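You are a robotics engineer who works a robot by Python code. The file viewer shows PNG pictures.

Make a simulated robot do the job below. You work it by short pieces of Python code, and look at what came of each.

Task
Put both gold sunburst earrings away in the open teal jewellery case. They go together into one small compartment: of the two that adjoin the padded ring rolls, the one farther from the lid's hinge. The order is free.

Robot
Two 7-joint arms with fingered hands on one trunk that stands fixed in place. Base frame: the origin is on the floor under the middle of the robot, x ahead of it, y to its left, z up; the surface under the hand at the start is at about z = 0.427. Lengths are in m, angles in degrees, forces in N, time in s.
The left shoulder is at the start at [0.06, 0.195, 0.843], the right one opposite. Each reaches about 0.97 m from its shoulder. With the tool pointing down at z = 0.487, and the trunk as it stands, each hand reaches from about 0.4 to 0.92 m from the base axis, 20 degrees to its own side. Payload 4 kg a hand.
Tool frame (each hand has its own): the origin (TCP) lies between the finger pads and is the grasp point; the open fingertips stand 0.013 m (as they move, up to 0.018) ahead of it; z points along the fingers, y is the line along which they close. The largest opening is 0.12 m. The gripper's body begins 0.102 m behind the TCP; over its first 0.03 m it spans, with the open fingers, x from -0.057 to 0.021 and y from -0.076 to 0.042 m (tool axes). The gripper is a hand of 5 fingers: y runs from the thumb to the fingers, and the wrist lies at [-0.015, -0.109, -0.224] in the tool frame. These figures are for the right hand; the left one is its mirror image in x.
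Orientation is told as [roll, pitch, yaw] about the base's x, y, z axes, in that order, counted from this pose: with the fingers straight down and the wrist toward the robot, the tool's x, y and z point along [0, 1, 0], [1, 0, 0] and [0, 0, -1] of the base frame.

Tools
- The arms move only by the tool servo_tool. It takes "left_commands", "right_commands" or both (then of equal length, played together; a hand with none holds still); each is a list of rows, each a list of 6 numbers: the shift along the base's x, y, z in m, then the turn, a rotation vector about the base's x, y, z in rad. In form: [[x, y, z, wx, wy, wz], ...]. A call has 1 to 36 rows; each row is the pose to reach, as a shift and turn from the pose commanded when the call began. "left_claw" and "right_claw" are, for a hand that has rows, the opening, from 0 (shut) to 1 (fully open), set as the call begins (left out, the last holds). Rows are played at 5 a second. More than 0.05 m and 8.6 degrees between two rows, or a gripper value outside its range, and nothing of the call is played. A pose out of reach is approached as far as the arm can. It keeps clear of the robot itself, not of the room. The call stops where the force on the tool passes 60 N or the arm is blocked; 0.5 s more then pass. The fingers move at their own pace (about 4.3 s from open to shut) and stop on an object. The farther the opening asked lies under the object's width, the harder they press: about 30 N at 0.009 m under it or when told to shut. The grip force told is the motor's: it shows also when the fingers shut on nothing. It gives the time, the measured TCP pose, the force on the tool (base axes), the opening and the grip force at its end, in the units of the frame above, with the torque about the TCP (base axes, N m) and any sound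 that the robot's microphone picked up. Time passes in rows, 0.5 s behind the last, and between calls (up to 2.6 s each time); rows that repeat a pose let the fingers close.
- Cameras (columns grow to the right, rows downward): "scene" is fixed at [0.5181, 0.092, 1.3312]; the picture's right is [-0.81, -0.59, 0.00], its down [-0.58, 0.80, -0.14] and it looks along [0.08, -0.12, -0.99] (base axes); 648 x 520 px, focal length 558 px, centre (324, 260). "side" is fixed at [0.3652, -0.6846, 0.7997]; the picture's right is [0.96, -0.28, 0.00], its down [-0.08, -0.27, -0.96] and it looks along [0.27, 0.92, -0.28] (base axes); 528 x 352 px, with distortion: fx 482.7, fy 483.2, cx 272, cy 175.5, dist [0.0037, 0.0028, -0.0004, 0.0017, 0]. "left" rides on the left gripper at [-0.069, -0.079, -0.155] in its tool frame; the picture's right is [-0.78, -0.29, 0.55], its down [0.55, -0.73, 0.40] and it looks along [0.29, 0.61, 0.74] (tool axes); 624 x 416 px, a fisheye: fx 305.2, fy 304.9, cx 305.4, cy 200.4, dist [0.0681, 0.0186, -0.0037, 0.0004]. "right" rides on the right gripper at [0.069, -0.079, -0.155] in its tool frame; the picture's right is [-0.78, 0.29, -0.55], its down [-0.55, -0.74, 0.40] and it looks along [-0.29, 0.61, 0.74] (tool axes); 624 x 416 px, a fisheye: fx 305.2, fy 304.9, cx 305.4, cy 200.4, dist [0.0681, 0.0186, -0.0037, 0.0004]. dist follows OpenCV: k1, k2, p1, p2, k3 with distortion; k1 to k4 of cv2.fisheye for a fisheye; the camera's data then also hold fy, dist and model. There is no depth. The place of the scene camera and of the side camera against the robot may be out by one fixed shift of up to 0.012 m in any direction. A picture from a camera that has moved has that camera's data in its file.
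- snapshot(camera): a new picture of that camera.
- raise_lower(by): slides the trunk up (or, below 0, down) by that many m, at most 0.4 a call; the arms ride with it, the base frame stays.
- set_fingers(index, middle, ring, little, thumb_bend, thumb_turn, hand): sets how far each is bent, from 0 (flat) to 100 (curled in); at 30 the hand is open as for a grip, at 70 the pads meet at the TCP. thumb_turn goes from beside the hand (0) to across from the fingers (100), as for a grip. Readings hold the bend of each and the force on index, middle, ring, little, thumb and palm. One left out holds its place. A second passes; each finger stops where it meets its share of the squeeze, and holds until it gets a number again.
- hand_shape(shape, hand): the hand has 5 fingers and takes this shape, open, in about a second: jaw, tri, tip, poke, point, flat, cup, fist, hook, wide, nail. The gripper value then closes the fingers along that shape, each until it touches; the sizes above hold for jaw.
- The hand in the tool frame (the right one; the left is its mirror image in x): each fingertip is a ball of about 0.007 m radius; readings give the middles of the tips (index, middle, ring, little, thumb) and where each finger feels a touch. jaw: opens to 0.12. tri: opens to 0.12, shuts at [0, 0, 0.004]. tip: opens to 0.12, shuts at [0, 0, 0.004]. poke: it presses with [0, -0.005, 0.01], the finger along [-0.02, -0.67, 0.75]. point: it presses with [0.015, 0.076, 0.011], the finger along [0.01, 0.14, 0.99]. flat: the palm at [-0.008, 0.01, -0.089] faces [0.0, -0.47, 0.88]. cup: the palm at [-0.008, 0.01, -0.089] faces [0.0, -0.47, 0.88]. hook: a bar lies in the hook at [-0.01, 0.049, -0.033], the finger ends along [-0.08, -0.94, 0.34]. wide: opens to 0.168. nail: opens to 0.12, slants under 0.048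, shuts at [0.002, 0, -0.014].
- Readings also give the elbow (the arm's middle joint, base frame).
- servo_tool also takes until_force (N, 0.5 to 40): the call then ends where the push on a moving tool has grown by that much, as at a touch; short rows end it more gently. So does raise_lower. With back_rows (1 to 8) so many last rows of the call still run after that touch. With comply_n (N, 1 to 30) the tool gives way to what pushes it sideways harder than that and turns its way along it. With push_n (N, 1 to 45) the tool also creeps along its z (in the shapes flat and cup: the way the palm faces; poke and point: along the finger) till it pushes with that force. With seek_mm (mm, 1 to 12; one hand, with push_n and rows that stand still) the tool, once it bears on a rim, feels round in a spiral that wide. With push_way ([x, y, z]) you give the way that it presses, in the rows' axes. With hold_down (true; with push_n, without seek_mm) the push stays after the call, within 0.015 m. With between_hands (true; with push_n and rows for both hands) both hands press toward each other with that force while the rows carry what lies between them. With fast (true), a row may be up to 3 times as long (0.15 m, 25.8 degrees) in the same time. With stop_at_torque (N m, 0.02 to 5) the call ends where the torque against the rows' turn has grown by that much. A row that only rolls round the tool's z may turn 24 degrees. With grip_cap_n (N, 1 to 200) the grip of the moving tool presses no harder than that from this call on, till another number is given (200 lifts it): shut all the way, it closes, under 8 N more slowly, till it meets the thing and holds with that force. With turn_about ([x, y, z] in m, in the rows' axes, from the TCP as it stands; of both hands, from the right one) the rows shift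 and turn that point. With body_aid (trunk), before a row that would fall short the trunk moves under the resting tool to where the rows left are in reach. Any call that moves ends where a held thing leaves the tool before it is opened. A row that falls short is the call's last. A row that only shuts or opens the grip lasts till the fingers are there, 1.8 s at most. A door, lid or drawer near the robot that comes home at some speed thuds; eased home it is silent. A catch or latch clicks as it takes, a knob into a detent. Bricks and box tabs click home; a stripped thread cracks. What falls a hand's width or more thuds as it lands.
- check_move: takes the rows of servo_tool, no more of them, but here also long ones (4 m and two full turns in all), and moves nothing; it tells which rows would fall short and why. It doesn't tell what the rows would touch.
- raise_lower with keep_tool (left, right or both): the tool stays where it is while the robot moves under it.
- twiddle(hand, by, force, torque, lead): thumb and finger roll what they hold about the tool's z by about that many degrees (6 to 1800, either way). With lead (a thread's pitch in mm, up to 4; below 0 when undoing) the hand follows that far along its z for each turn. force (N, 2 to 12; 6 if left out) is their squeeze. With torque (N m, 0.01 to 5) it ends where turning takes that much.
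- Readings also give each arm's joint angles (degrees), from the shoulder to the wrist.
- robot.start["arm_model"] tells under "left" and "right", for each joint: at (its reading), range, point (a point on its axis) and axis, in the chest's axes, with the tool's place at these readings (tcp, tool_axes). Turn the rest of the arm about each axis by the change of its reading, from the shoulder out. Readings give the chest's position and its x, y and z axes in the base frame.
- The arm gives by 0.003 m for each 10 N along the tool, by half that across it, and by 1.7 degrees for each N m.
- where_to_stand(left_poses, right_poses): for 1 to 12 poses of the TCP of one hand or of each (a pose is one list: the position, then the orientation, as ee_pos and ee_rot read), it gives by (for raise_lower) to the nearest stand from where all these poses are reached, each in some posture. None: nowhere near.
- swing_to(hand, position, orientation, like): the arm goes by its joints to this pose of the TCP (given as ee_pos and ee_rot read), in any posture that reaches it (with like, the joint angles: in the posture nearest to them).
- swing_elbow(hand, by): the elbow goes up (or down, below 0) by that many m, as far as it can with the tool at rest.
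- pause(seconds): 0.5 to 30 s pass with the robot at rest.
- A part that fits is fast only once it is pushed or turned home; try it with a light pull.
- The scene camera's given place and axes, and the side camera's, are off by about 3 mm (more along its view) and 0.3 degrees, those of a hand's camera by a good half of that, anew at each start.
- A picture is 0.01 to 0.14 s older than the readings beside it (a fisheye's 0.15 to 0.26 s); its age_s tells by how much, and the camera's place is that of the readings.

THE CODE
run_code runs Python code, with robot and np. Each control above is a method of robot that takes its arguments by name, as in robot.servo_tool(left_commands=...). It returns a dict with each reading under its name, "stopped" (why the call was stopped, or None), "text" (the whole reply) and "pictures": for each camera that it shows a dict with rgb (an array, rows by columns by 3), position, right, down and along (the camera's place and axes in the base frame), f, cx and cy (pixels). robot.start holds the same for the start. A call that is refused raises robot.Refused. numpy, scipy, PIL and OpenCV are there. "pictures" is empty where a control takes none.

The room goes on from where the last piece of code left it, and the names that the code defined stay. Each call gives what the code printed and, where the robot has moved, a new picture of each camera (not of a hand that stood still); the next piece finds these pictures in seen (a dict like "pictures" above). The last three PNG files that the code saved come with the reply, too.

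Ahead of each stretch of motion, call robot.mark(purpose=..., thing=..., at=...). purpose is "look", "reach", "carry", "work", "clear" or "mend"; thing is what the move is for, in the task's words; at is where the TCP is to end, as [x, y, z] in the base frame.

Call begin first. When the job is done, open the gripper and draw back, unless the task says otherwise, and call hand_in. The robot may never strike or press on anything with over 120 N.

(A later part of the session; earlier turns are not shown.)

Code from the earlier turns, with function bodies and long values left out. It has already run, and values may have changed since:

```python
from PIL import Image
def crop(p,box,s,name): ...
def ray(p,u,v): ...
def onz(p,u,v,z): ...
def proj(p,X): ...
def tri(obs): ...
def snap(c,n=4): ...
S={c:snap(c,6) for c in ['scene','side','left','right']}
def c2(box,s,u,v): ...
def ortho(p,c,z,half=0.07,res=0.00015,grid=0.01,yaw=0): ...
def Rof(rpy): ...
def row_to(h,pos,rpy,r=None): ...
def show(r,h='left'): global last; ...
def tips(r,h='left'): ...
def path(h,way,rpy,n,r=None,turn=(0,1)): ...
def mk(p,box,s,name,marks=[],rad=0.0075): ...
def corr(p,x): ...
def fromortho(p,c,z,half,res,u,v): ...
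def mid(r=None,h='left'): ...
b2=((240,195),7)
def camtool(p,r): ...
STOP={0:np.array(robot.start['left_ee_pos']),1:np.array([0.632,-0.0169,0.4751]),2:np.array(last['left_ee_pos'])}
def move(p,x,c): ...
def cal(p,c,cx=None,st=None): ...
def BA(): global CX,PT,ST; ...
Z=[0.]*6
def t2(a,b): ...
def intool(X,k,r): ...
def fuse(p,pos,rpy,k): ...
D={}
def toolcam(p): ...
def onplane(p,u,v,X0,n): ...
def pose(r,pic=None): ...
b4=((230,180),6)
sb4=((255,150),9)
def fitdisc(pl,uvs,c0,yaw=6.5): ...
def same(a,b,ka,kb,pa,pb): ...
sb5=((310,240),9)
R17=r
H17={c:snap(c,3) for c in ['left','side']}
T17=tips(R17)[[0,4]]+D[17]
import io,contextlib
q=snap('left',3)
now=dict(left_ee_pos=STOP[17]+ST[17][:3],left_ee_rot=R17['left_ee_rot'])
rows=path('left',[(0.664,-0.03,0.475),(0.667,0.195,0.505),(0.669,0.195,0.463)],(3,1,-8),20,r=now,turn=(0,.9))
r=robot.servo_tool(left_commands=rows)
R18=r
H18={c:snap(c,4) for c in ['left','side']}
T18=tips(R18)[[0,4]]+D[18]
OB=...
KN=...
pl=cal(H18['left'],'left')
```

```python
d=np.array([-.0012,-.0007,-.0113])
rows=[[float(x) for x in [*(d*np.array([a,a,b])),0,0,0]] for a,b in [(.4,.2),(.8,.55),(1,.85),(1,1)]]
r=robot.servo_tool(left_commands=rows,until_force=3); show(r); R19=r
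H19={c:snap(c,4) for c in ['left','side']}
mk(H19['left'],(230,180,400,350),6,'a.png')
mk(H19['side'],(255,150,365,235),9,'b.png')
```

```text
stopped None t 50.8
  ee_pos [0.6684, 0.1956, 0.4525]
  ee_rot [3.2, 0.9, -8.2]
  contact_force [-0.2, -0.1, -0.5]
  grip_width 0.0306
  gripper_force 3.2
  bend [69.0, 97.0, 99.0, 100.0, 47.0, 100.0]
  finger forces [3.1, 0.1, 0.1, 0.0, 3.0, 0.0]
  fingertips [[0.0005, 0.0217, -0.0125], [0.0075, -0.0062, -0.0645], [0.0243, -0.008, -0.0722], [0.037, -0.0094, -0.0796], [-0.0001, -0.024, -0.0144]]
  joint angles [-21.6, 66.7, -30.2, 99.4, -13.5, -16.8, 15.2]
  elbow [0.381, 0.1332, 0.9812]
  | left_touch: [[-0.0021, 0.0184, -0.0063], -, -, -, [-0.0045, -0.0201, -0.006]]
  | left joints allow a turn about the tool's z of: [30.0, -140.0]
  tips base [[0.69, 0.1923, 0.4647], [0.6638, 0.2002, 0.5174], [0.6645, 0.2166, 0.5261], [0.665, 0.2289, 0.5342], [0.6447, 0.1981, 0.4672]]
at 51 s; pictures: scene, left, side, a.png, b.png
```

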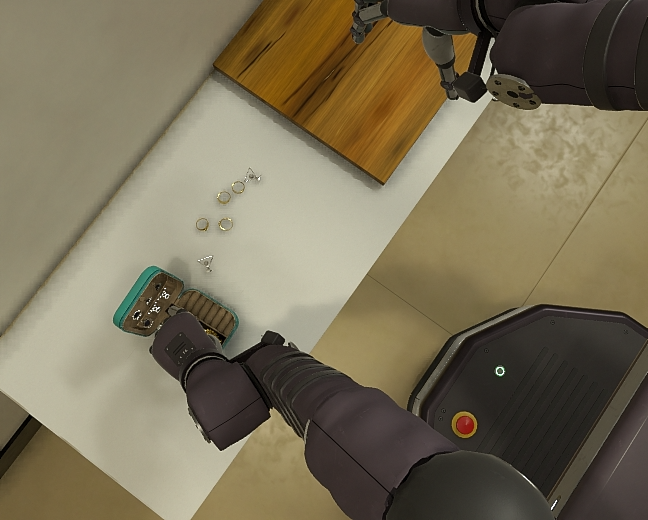

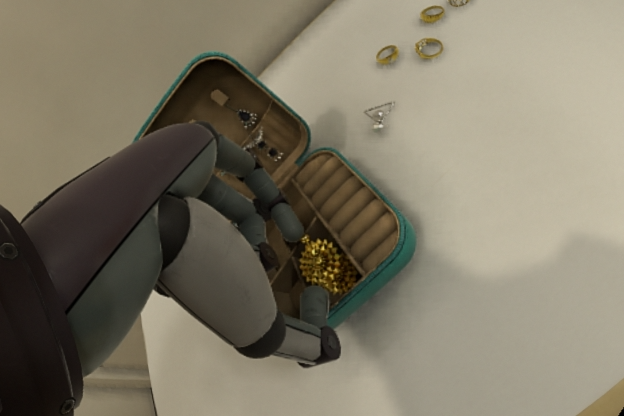

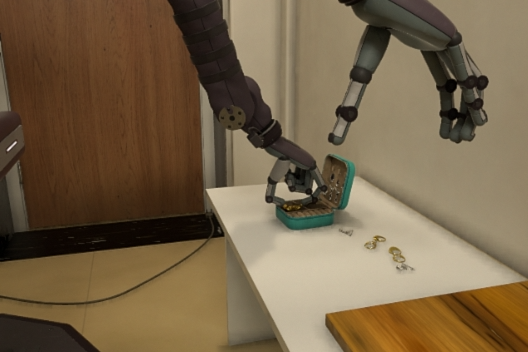

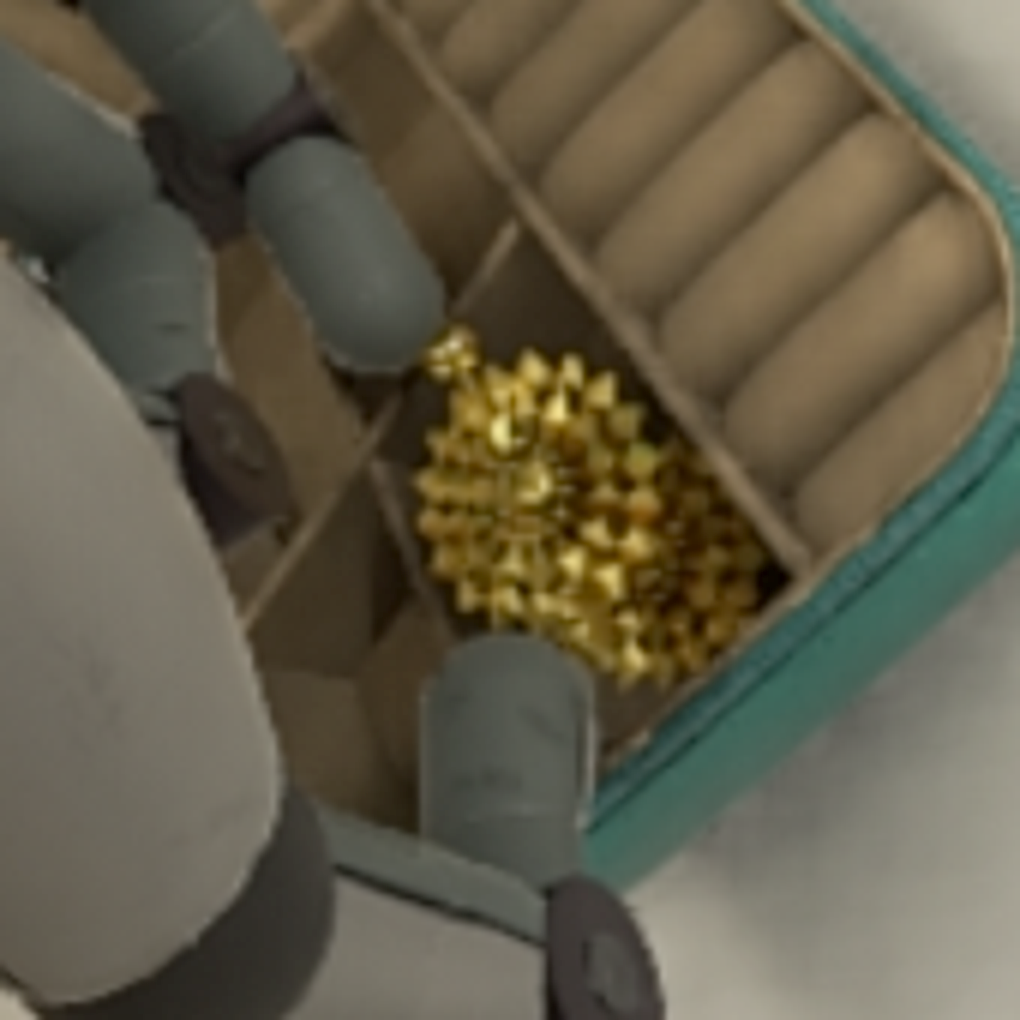

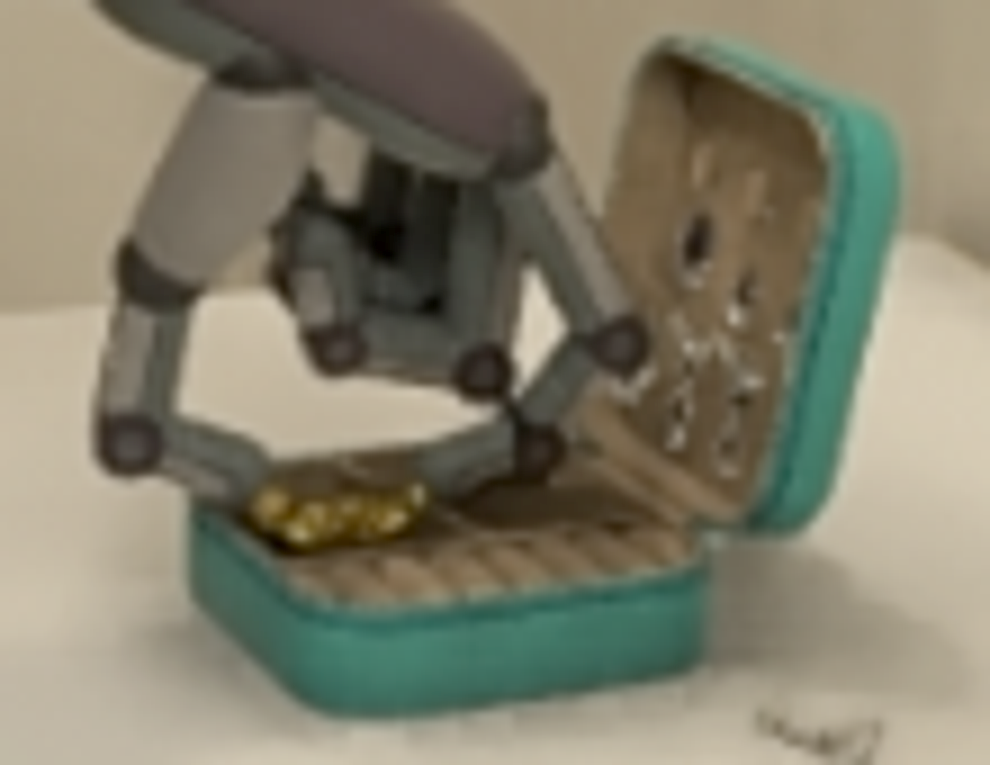

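```python
robot.mark(purpose='clear',thing='second gold sunburst earring',at=[0.668,0.195,0.4525])
r=robot.servo_tool(left_commands=[Z]*2,left_claw=0.37); show(r); R20=r
H20={c:snap(c,4) for c in ['left','side']}
mk(H20['left'],(230,180,400,350),6,'a.png')
mk(H20['side'],(255,150,365,235),9,'b.png')
```

```text
stopped None t 52.1
  ee_pos [0.6685, 0.1955, 0.4527]
  ee_rot [3.2, 0.8, -8.2]
  contact_force [-0.5, 0.8, -0.7]
  grip_width 0.0444
  gripper_force 0.1
  bend [63.0, 93.0, 95.0, 96.0, 43.0, 100.0]
  finger forces [0.0, 0.1, 0.0, 0.0, 0.0, 0.0]
  fingertips [[-0.0005, 0.0288, -0.0133], [0.0086, -0.0066, -0.0565], [0.0235, -0.0102, -0.0659], [0.037, -0.0109, -0.0738], [-0.0001, -0.03, -0.0145]]
  joint angles [-21.7, 66.7, -30.2, 99.4, -13.5, -16.8, 15.2]
  elbow [0.381, 0.1332, 0.9812]
  | left joints allow a turn about the tool's z of: [30.0, -140.0]
  tips base [[0.697, 0.1901, 0.4655], [0.6635, 0.2017, 0.5097], [0.6622, 0.2164, 0.5199], [0.6634, 0.2294, 0.5286], [0.6389, 0.1988, 0.4676]]
at 52 s; pictures: scene, left, side, a.png, b.png
```

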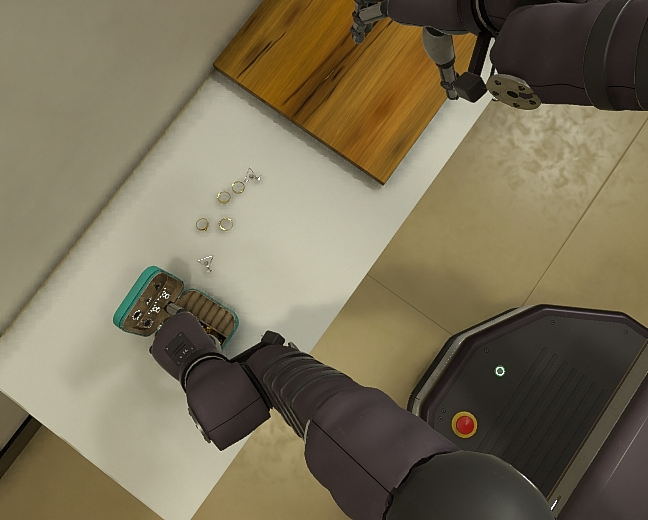

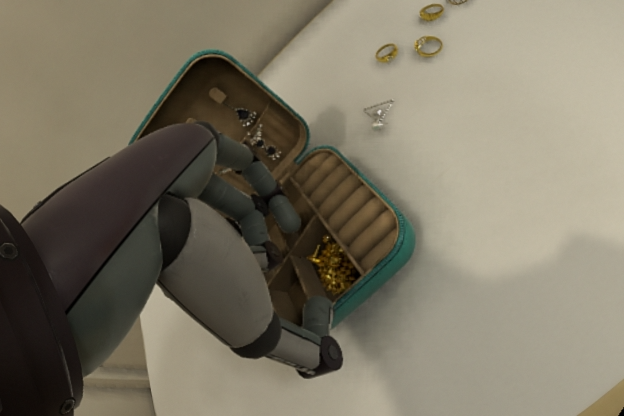

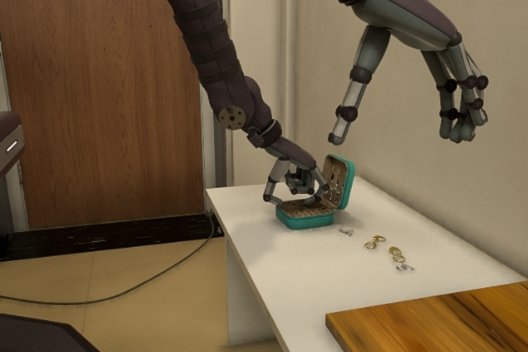

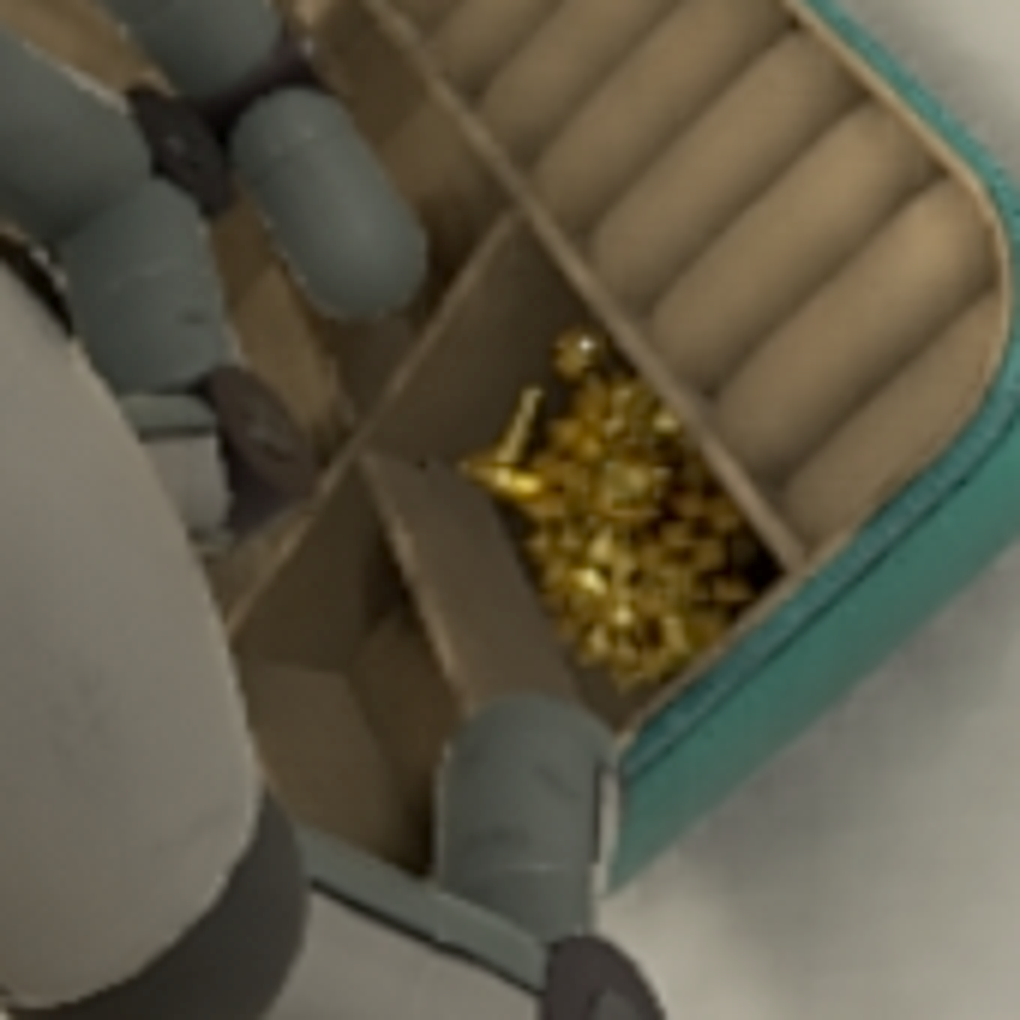

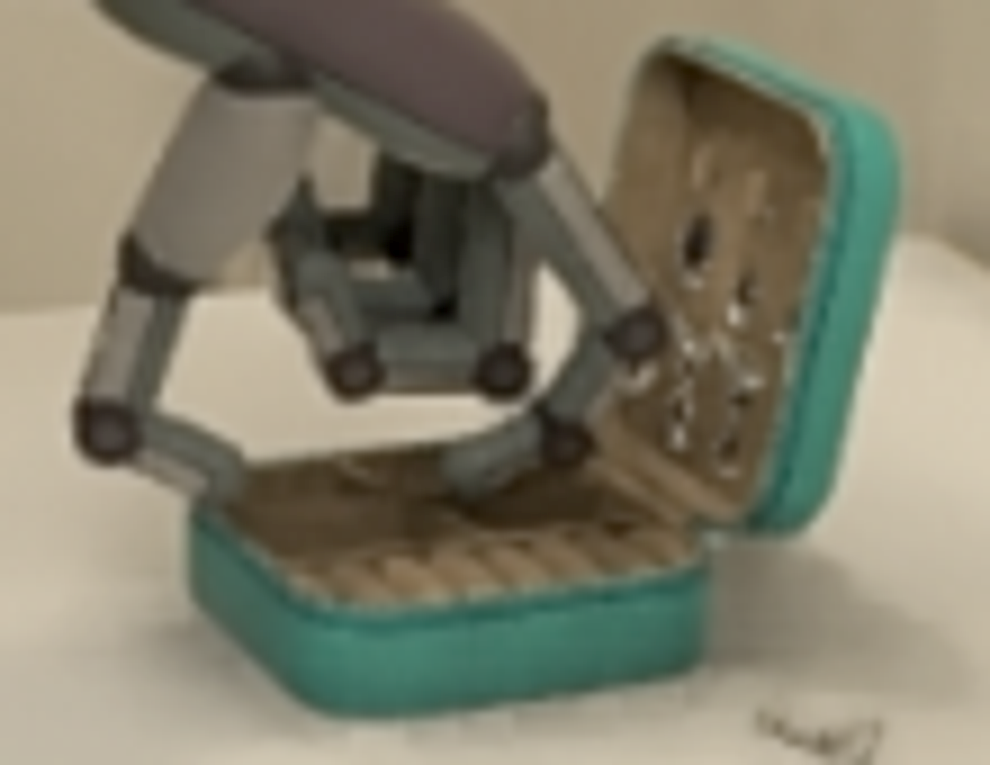

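```python
robot.mark(purpose='clear',thing='teal jewellery case',at=[0.608,0.24,0.70])
r=robot.servo_tool(left_commands=[[0,0,.004,0,0,0],[-.002,.001,.015,0,0,0],[-.006,.003,.032,0,0,0],[-.012,.006,.052,0,0,0]]); last=r
r=robot.servo_tool(left_commands=path('left',[(0.608,0.24,0.70)],(0,0,0),13),left_claw=1.0); show(r)
F={c:snap(c,6) for c in ['left','scene','side']}
mk(F['scene'],(150,280,250,375),9,'a.png')
mk(F['left'],(330,135,490,300),6,'b.png')
df=np.abs(F['scene']['rgb'].astype(int)-S['scene']['rgb']).max(2)[140:390,90:400]
Image.fromarray(np.clip(df*3,0,255).astype(np.uint8)).resize((930,750)).save('c.png')
```

```text
stopped None t 56.4
  ee_pos [0.6084, 0.2419, 0.6979]
  ee_rot [0.0, 0.0, 0.0]
  contact_force [0.5, -0.1, -0.7]
  grip_width 0.1194
  gripper_force 0.1
  bend [30.0, 93.0, 95.0, 96.0, 30.0, 97.0]
  finger forces [0.0, 0.0, 0.1, 0.0, 0.1, 0.0]
  fingertips [[-0.0001, 0.0667, 0.0047], [0.0086, -0.0066, -0.0565], [0.0235, -0.0102, -0.0659], [0.037, -0.0109, -0.0738], [0.0005, -0.0682, 0.0016]]
  joint angles [-39.7, 28.8, -43.0, 117.1, -13.0, 4.1, 12.7]
  elbow [0.2265, 0.1957, 1.1564]
  | left joints allow a turn about the tool's z of: [10.0, -180.0]
  tips base [[0.6751, 0.2418, 0.6932], [0.6018, 0.2505, 0.7544], [0.5982, 0.2654, 0.7638], [0.5975, 0.2789, 0.7717], [0.5402, 0.2424, 0.6963]]
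at 56 s; pictures: scene, left, side, a.png, b.png, c.png
```

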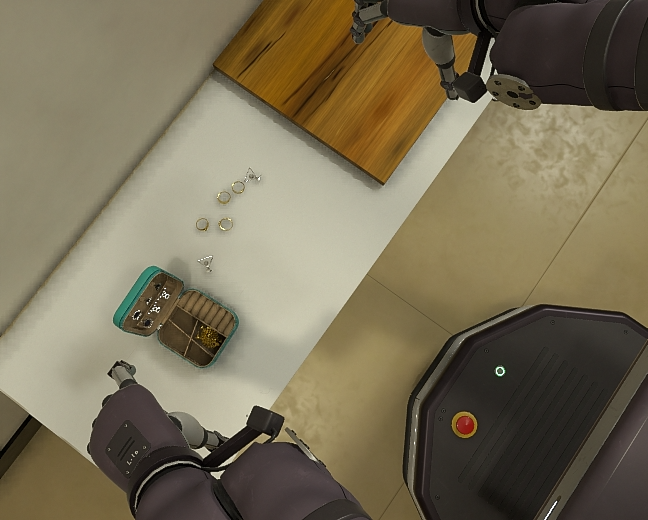

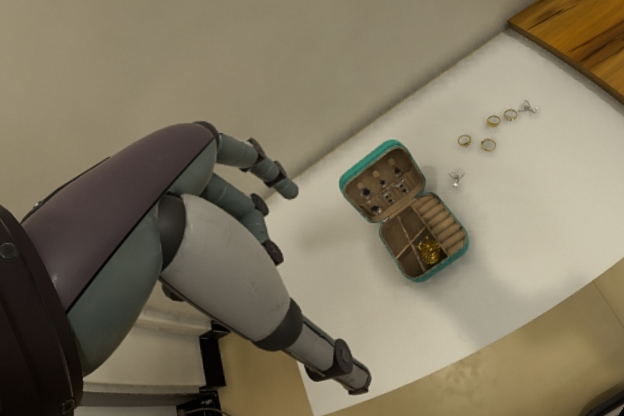

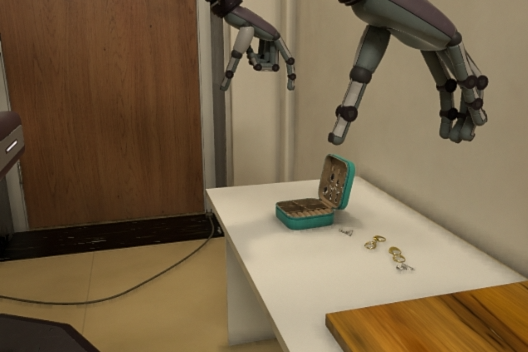

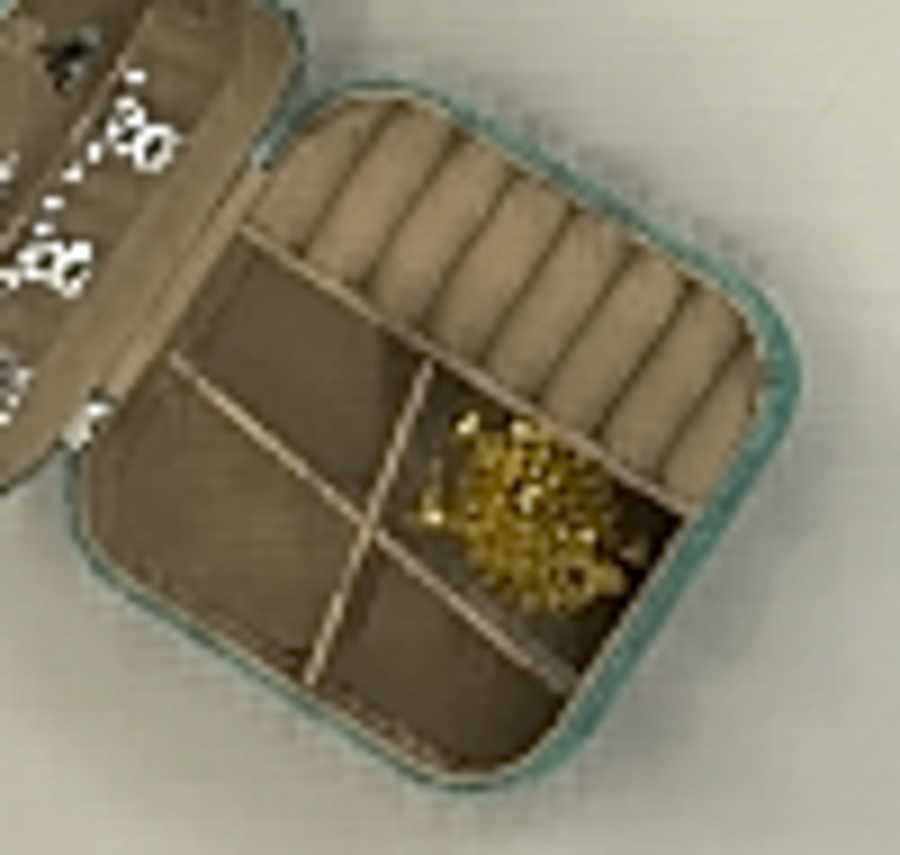

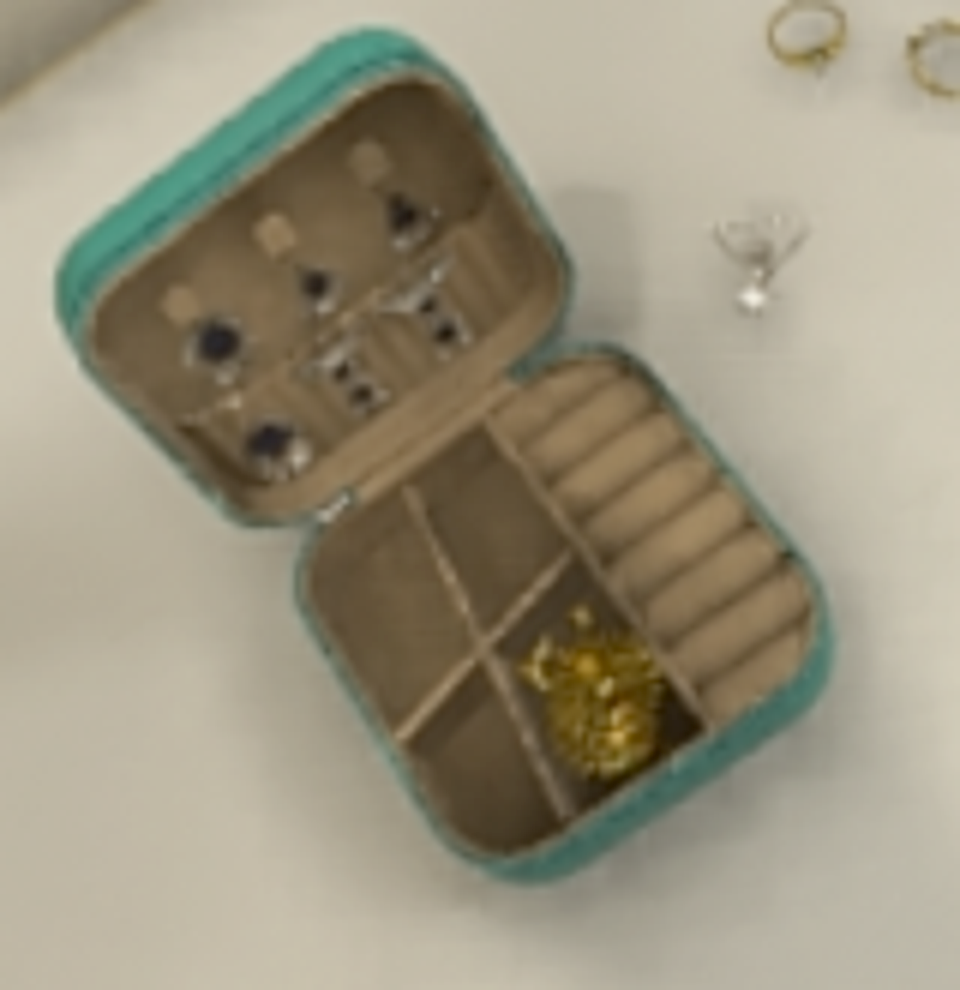

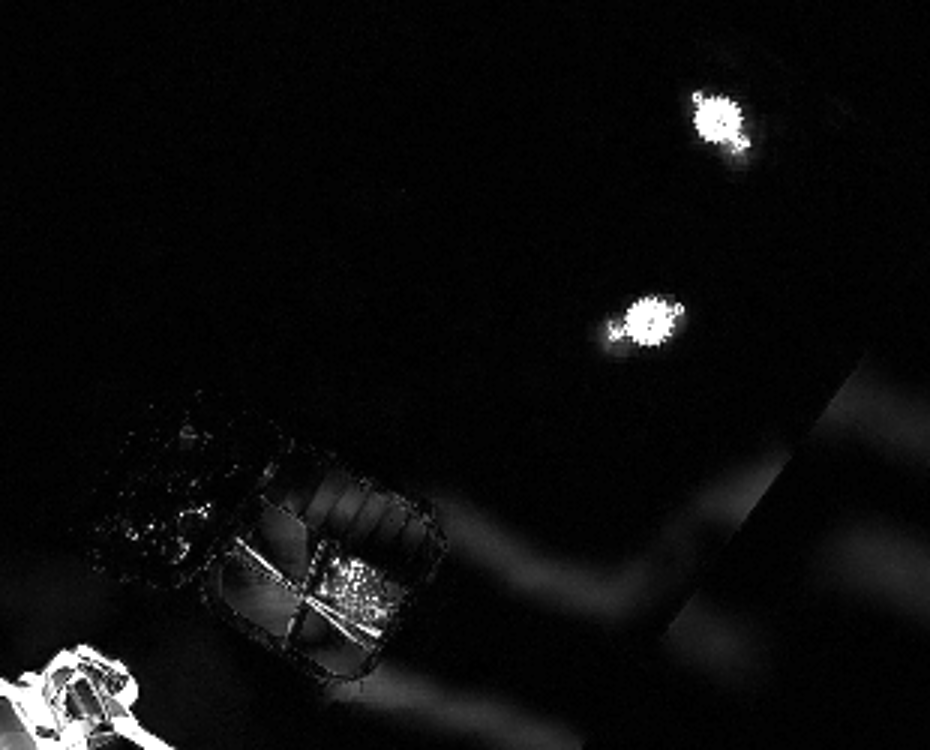

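Request:
hand_in()

```text
Handed in.
```

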